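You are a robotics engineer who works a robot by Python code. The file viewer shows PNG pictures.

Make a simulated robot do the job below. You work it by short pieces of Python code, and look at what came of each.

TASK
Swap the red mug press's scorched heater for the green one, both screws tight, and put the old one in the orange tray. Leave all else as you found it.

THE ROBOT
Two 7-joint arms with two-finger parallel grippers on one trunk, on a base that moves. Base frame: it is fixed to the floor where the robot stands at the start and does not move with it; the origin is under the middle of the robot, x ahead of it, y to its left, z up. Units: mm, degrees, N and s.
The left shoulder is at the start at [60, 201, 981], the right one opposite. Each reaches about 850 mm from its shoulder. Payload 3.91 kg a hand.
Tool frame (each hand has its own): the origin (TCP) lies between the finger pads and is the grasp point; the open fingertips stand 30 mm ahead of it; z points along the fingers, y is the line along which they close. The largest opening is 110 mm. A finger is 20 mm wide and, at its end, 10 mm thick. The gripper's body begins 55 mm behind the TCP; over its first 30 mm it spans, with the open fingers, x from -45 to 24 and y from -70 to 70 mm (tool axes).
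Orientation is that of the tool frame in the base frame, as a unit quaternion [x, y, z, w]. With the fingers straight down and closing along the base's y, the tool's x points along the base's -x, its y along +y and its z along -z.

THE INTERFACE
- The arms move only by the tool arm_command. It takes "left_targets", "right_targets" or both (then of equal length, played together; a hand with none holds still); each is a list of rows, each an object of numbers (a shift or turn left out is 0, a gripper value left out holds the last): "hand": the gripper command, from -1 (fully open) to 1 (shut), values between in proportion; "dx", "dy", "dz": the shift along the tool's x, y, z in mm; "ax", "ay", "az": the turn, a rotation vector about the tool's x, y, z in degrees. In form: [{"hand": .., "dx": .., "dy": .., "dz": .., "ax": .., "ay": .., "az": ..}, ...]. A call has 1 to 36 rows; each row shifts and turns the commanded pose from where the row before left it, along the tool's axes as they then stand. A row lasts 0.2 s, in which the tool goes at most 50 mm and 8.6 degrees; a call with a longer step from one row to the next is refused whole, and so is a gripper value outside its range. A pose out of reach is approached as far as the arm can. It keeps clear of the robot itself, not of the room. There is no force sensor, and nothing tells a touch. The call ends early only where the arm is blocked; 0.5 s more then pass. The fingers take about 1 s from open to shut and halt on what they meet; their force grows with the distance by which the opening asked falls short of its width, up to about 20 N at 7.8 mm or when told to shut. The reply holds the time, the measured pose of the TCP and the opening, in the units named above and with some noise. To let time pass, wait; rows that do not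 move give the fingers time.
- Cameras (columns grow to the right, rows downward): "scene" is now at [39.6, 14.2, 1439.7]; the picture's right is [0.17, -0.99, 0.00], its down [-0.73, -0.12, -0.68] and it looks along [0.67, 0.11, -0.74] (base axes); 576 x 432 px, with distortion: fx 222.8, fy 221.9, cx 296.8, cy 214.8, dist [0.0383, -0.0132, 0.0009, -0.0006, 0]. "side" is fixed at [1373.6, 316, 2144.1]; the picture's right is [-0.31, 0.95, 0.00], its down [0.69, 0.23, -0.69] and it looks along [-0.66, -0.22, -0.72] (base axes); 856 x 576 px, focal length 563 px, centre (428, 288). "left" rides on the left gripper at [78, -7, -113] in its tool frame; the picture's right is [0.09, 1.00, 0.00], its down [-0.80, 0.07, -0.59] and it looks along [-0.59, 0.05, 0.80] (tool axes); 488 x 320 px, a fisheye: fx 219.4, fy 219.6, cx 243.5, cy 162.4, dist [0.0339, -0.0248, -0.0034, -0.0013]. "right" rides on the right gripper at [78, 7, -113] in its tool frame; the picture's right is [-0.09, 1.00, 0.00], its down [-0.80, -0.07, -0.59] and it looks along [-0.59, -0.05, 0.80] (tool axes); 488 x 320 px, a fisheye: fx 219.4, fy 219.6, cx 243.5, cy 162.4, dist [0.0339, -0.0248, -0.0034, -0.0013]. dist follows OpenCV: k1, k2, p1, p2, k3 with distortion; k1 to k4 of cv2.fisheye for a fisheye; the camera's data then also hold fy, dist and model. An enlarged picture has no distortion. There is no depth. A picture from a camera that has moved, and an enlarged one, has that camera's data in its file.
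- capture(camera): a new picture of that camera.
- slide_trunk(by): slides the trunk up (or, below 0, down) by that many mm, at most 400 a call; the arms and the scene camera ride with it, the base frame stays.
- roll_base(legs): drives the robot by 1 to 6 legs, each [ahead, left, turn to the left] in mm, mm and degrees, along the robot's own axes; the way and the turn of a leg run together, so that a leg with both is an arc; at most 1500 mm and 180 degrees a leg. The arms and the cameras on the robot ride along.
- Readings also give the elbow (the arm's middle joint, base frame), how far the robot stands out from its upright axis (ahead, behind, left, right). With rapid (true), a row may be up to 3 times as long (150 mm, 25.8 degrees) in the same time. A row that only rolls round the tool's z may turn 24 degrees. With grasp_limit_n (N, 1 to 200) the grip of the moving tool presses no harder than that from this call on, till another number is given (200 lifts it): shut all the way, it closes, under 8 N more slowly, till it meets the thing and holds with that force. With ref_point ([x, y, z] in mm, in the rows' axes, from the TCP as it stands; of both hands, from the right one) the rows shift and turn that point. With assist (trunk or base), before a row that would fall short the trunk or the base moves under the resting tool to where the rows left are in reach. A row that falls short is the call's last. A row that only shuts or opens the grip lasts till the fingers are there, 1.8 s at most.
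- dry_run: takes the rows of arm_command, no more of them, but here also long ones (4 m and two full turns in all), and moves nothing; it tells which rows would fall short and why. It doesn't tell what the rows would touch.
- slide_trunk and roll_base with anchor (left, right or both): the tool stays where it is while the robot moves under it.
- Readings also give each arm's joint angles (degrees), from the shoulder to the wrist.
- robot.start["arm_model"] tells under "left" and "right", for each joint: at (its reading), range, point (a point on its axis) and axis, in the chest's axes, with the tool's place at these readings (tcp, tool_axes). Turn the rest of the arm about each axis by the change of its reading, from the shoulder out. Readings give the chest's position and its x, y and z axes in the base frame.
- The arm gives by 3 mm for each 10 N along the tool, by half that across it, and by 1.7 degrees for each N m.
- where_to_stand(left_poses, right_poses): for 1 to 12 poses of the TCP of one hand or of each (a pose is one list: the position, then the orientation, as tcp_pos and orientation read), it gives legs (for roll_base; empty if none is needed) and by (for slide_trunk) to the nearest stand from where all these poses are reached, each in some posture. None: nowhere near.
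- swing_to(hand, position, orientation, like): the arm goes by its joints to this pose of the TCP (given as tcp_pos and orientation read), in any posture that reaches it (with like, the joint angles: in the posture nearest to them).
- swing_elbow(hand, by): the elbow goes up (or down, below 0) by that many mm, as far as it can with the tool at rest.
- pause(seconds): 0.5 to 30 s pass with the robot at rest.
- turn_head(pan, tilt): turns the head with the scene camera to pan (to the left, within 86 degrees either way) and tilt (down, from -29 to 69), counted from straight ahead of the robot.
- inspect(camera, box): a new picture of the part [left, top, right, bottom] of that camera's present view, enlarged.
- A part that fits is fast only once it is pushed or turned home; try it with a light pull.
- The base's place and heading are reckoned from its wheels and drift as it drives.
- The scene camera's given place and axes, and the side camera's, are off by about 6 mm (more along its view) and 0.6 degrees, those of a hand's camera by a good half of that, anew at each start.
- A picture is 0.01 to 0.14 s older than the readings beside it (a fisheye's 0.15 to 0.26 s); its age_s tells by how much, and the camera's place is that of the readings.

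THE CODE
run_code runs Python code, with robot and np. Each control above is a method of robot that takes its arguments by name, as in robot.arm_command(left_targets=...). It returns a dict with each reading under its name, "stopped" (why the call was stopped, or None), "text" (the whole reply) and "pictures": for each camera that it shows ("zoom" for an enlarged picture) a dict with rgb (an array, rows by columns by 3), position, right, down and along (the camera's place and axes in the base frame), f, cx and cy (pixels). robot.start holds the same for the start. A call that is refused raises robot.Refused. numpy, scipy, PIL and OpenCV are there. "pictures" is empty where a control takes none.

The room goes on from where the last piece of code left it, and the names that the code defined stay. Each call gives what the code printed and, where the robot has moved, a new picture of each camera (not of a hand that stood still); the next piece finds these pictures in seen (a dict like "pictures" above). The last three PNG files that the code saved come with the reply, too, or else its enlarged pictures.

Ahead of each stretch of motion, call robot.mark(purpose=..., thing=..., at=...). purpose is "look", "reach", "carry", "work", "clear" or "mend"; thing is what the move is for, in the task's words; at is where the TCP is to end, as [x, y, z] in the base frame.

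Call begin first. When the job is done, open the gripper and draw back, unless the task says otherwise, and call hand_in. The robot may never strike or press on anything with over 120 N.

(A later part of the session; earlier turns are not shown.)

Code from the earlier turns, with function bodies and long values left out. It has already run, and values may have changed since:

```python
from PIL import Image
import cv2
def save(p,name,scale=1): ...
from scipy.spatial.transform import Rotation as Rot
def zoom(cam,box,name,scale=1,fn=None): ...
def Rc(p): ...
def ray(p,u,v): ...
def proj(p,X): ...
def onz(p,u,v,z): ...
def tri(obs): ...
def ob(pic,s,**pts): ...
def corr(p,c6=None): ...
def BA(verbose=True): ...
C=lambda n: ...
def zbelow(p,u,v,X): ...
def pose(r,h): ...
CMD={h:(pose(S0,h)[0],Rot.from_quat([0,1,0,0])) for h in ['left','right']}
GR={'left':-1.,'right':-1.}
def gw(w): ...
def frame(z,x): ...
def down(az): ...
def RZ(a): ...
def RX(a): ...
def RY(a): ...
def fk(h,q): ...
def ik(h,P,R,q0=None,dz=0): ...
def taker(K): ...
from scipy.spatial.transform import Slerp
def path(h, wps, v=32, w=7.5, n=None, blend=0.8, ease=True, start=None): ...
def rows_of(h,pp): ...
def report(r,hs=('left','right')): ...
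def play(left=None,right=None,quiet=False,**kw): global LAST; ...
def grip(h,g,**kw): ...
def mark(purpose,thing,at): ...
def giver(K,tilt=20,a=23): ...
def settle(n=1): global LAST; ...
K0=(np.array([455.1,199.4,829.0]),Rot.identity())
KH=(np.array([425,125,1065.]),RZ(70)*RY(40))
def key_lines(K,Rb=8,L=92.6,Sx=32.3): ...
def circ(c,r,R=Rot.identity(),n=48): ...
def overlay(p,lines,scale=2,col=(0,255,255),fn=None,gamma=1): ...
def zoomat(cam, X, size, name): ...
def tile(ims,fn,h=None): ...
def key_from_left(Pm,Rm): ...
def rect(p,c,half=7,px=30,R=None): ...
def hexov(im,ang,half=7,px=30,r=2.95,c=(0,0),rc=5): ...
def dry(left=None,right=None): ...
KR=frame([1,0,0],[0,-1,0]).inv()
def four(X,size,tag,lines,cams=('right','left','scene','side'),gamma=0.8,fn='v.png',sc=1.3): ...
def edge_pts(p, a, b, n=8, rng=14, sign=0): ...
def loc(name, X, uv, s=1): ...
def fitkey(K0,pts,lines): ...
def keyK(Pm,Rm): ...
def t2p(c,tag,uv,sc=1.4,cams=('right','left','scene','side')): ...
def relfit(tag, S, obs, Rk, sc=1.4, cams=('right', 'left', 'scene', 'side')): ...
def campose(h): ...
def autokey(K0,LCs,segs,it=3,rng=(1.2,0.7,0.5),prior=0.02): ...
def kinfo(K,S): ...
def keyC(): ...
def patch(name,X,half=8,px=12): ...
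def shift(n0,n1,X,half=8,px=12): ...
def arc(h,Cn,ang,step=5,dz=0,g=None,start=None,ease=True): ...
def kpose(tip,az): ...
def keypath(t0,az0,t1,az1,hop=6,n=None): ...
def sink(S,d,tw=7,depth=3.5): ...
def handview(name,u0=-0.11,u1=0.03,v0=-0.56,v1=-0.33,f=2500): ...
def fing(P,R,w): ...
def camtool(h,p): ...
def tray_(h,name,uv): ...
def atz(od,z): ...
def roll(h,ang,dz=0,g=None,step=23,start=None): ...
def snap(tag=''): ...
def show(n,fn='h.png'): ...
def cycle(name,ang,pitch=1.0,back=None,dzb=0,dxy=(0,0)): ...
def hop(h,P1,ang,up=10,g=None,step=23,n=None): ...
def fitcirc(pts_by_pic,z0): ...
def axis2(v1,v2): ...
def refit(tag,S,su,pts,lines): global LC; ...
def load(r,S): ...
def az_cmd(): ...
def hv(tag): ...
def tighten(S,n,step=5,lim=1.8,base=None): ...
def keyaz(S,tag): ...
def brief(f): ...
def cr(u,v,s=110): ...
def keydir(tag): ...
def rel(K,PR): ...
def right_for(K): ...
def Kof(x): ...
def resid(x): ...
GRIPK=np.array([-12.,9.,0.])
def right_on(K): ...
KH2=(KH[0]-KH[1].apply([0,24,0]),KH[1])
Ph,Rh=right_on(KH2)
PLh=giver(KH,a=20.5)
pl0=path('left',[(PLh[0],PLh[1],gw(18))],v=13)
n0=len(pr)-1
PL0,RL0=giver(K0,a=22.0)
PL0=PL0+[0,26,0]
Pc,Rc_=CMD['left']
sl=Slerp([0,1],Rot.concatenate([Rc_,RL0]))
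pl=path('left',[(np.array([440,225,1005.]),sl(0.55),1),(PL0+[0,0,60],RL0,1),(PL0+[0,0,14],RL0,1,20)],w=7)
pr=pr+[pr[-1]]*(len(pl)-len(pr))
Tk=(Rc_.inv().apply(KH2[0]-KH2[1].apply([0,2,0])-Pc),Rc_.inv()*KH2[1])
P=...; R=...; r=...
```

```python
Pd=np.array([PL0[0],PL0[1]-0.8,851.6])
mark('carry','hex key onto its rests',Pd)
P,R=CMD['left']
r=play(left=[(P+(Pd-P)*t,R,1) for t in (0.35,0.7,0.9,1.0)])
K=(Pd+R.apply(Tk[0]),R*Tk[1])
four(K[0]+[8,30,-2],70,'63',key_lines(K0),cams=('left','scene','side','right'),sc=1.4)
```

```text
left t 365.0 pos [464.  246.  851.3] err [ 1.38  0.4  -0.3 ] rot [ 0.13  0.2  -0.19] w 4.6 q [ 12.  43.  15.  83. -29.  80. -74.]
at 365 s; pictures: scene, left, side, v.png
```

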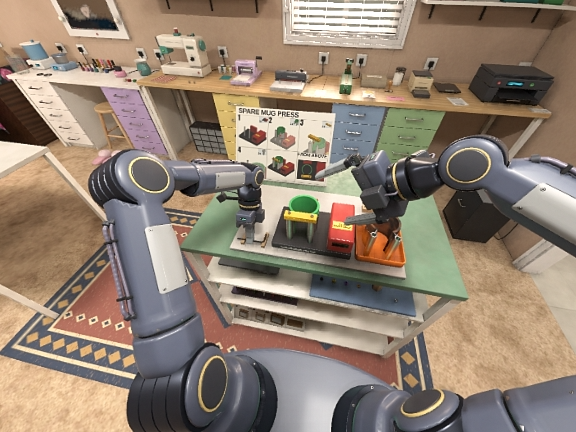

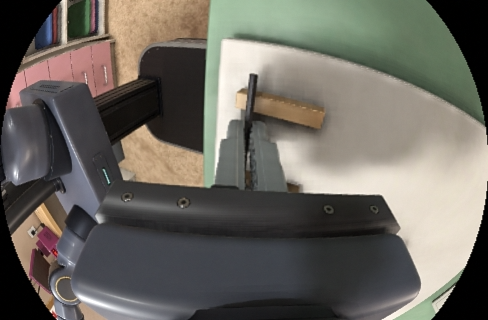

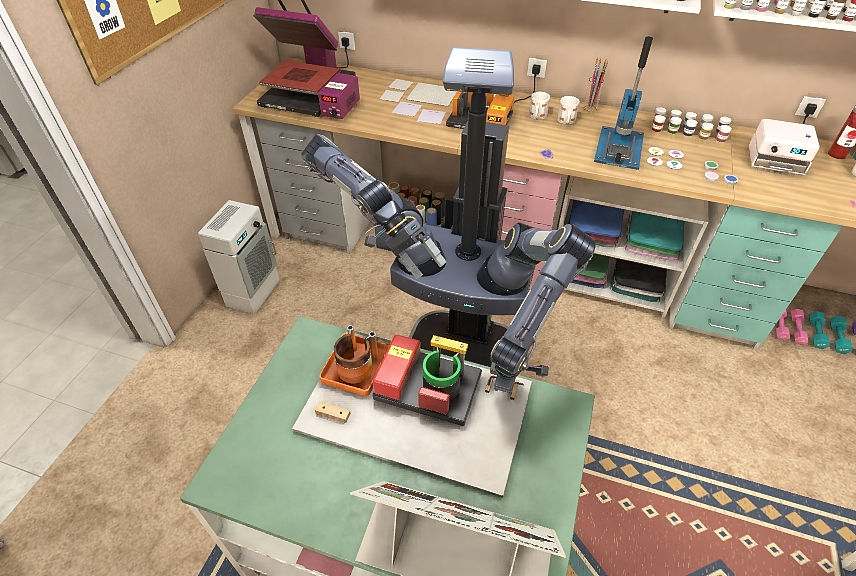

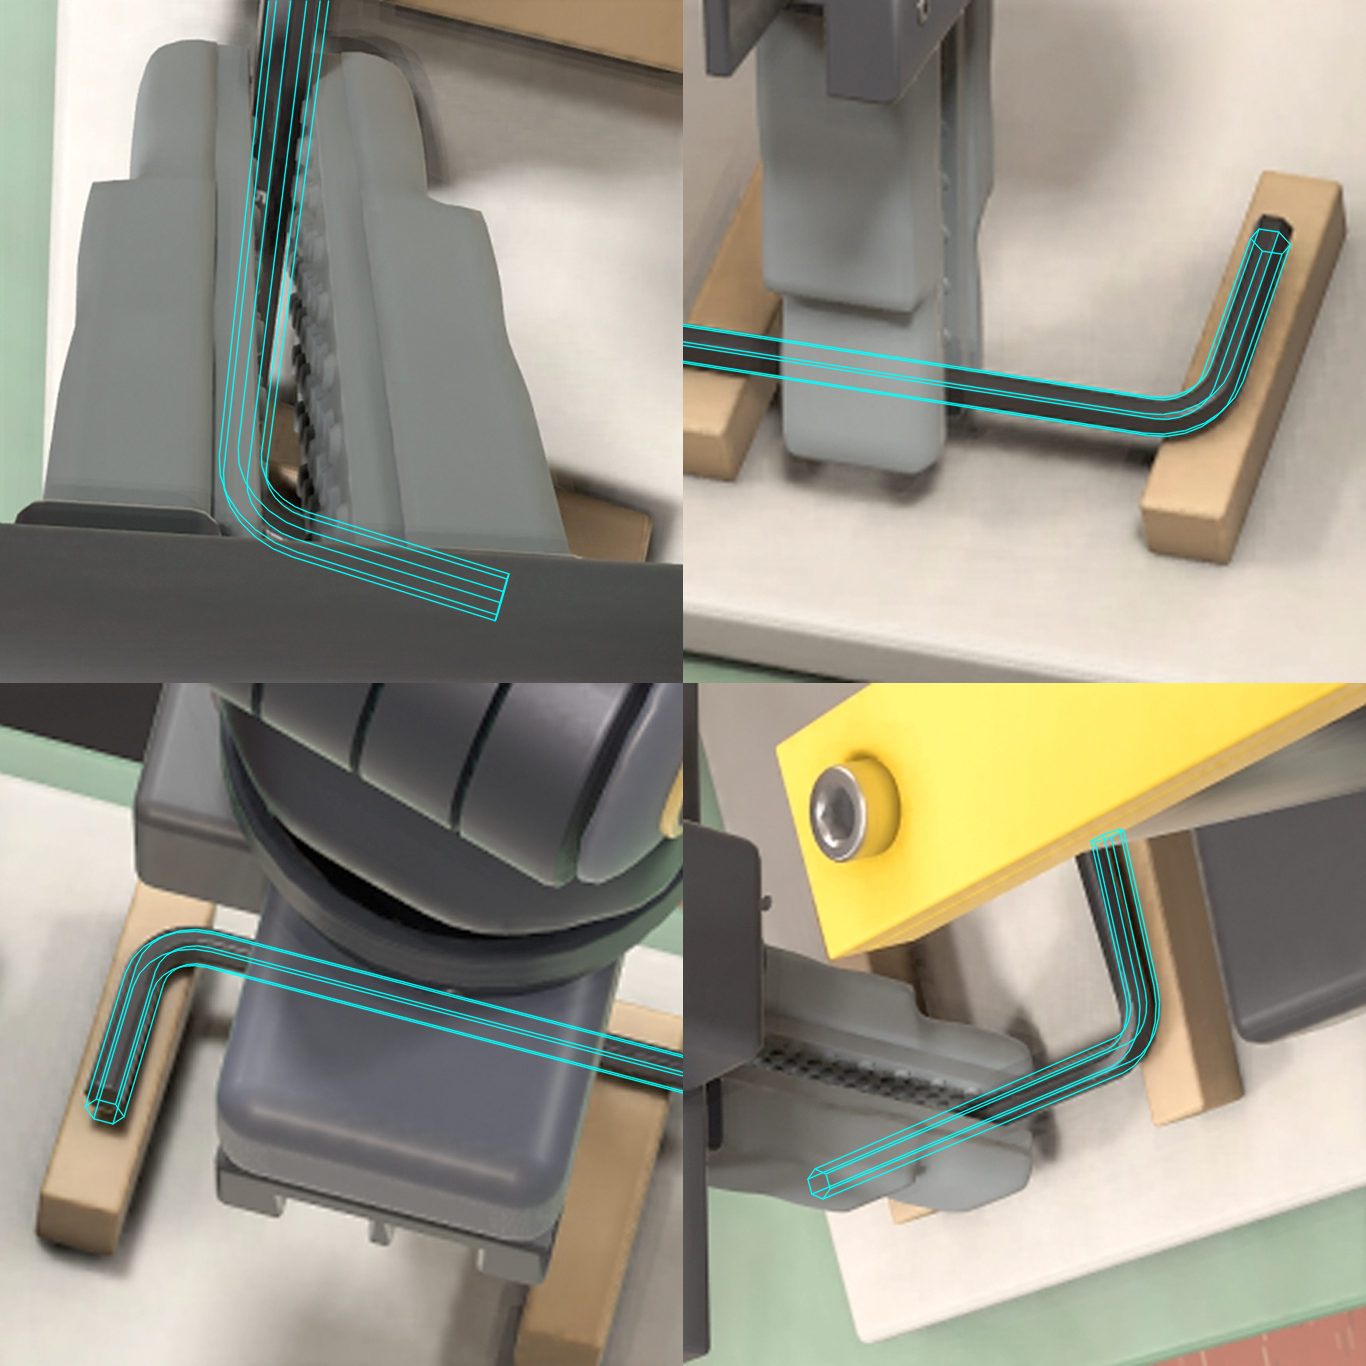

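```python
P,R=CMD['left']
Pe=np.array([430,300,1030.])
pl=[(P,R,gw(13))]+path('left',[(P-R.apply([0,0,22]),R,gw(13),11),(P-R.apply([0,0,60]),R,gw(30)),(Pe,R,-1)],v=36)
mark('clear','left hand off the hex key',Pe)
if dry(pl,None):
    r=play(left=pl)
    settle()
    four(np.array([480,130,900.]),170,'64',key_lines(K0),cams=('scene','side'),sc=2.0)
```

```text
every row is in reach
left t 368.2 pos [ 435.2  298.5 1029.3] err [ 5.2 -1.5 -0.7] rot [-0.08  0.28  0.01] w 110.1 q [ 12.  26.  17.  73. -25. 104. -83.]
at 369 s; pictures: scene, left, side, v.png
```

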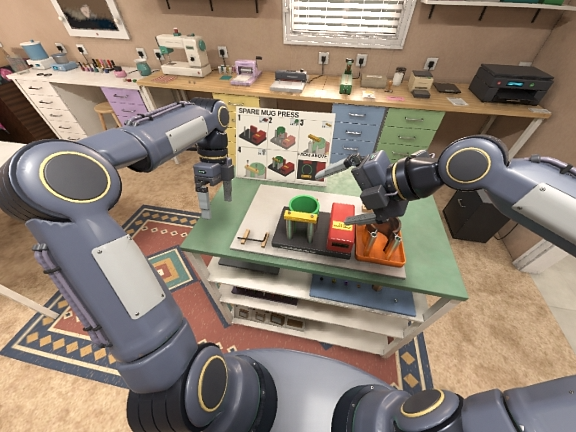

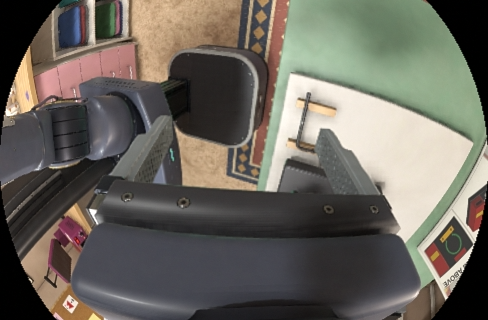

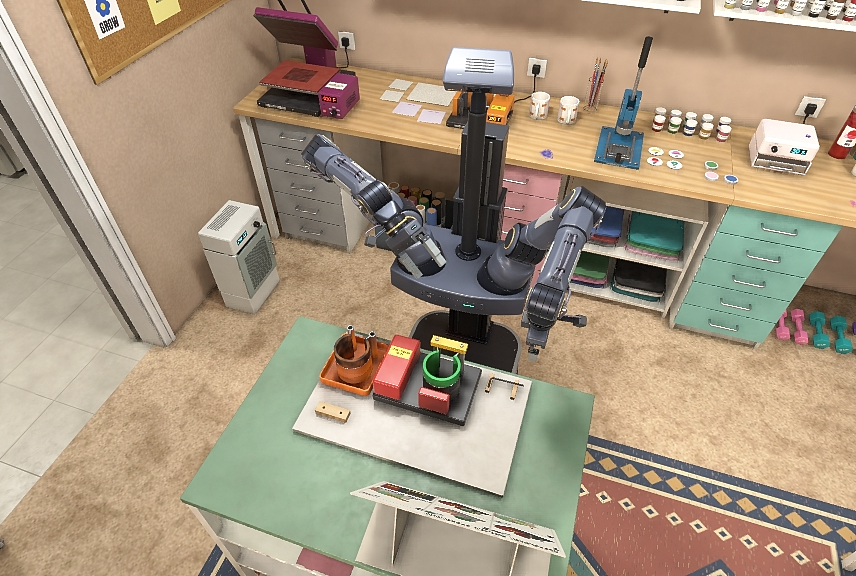

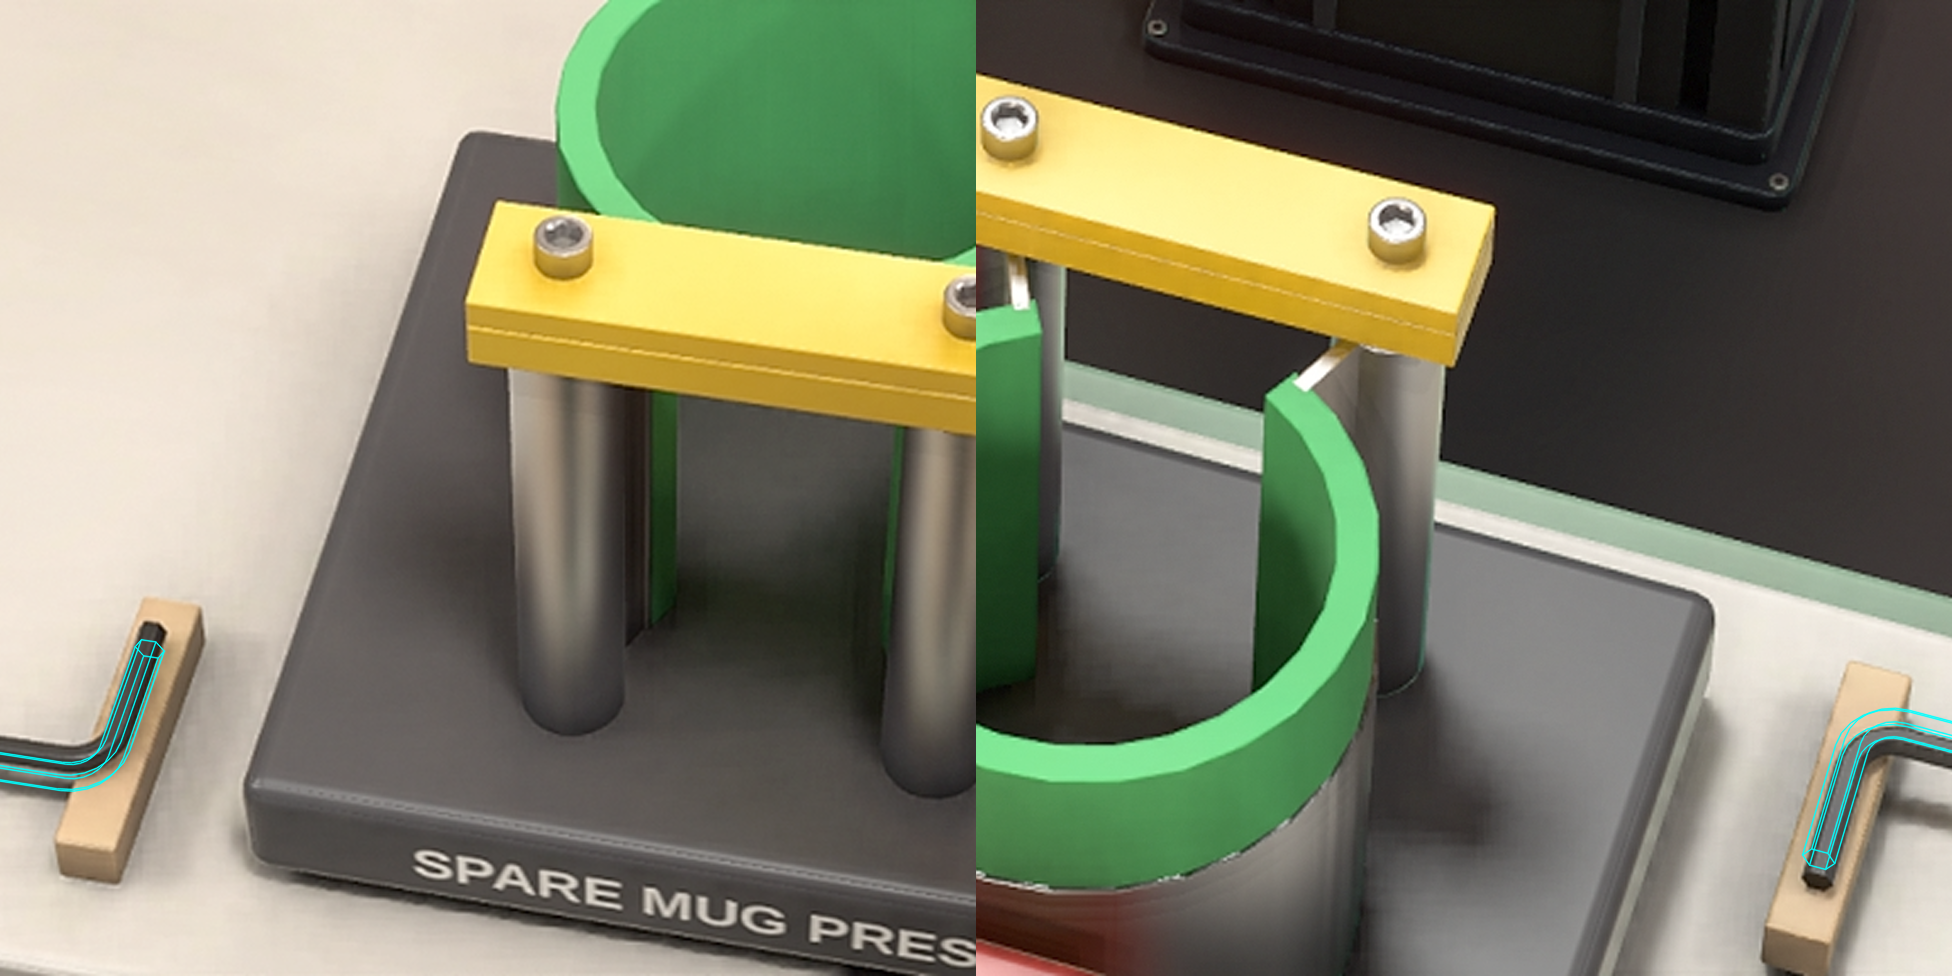

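```python
a=robot.inspect(camera='side',box=[300,310,540,450])['pictures']['zoom']['rgb']
b=robot.inspect(camera='scene',box=[228,100,345,188])['pictures']['zoom']['rgb']
c=robot.inspect(camera='scene',box=[268,182,412,290])['pictures']['zoom']['rgb']
s0=robot.start['pictures']['side']['rgb'];s1=robot.capture(camera='side')['pictures']['side']['rgb']
cr=lambda s:cv2.resize(s[300:576,170:610],None,fx=2,fy=2,interpolation=cv2.INTER_CUBIC)
Image.fromarray(cv2.resize(a,None,fx=1.6,fy=1.6,interpolation=cv2.INTER_CUBIC)).save('a.png')
Image.fromarray(cv2.resize(np.hstack([b,c]),None,fx=1.6,fy=1.6,interpolation=cv2.INTER_CUBIC)).save('b.png')
Image.fromarray(np.hstack([cr(s0),cr(s1)])).save('c.png')
```

```text
at 369 s; pictures: a.png, b.png, c.png
```

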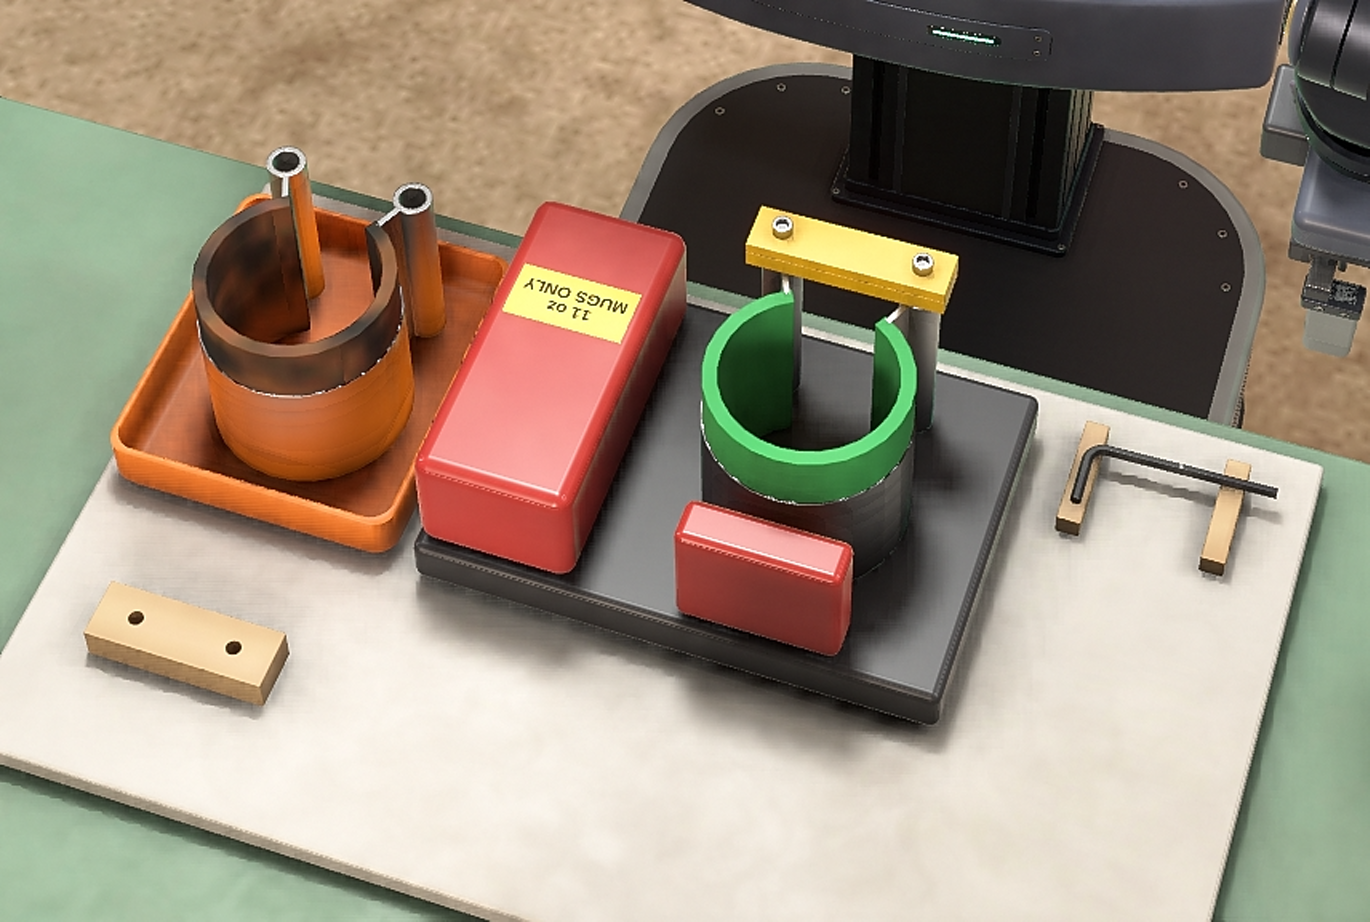

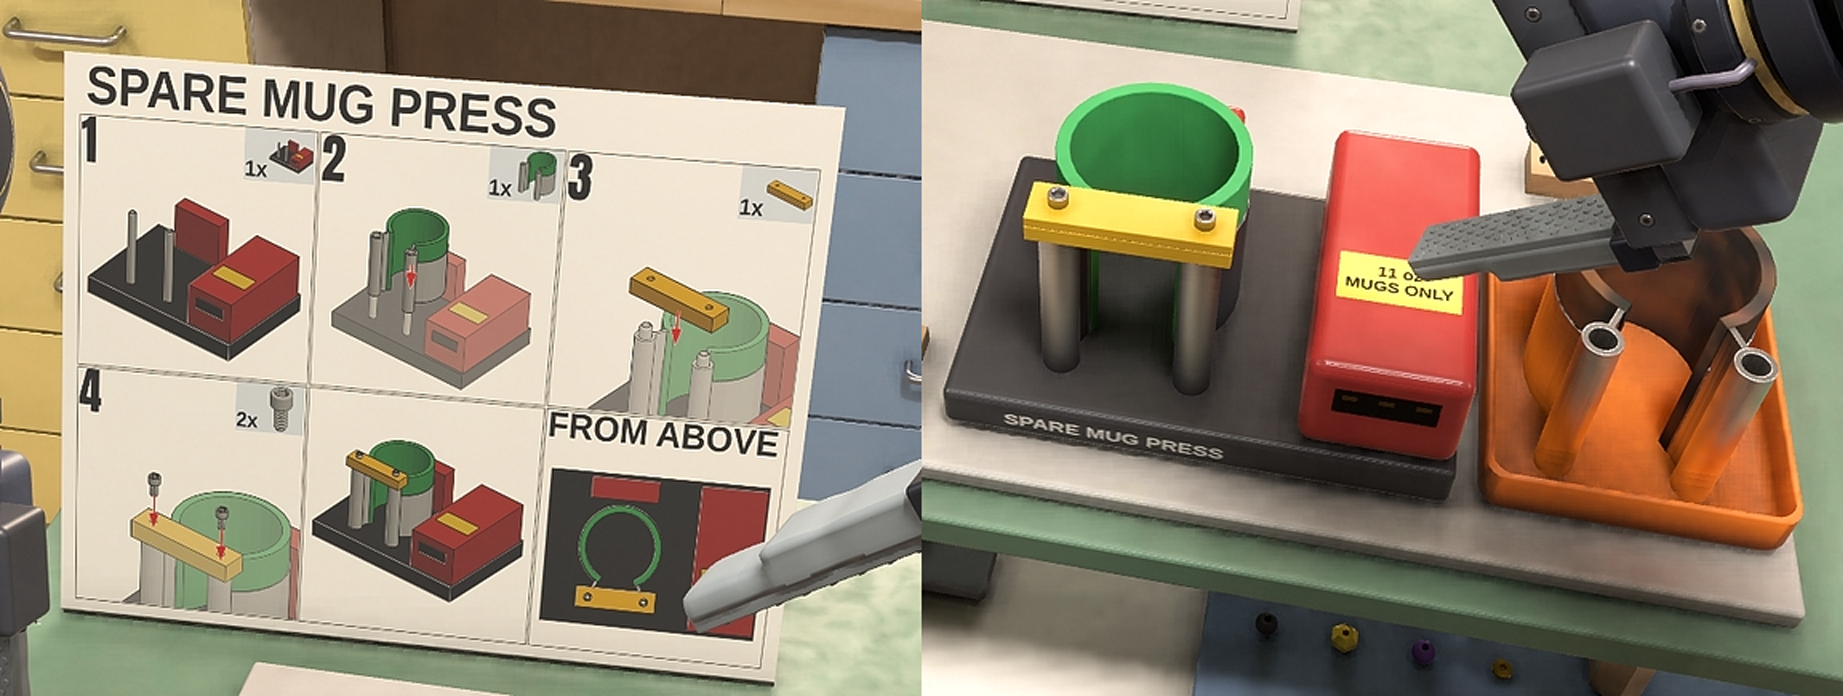

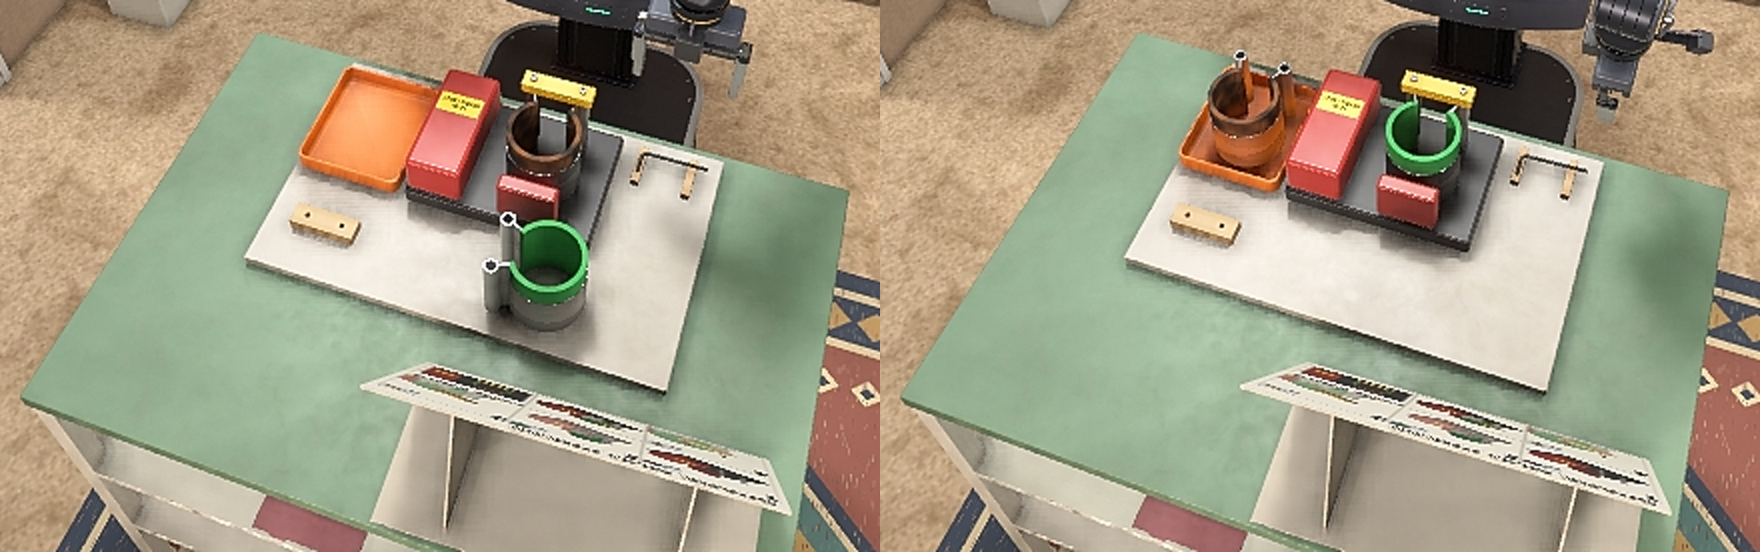

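Request:
hand_in()

```text
Handed in.
```

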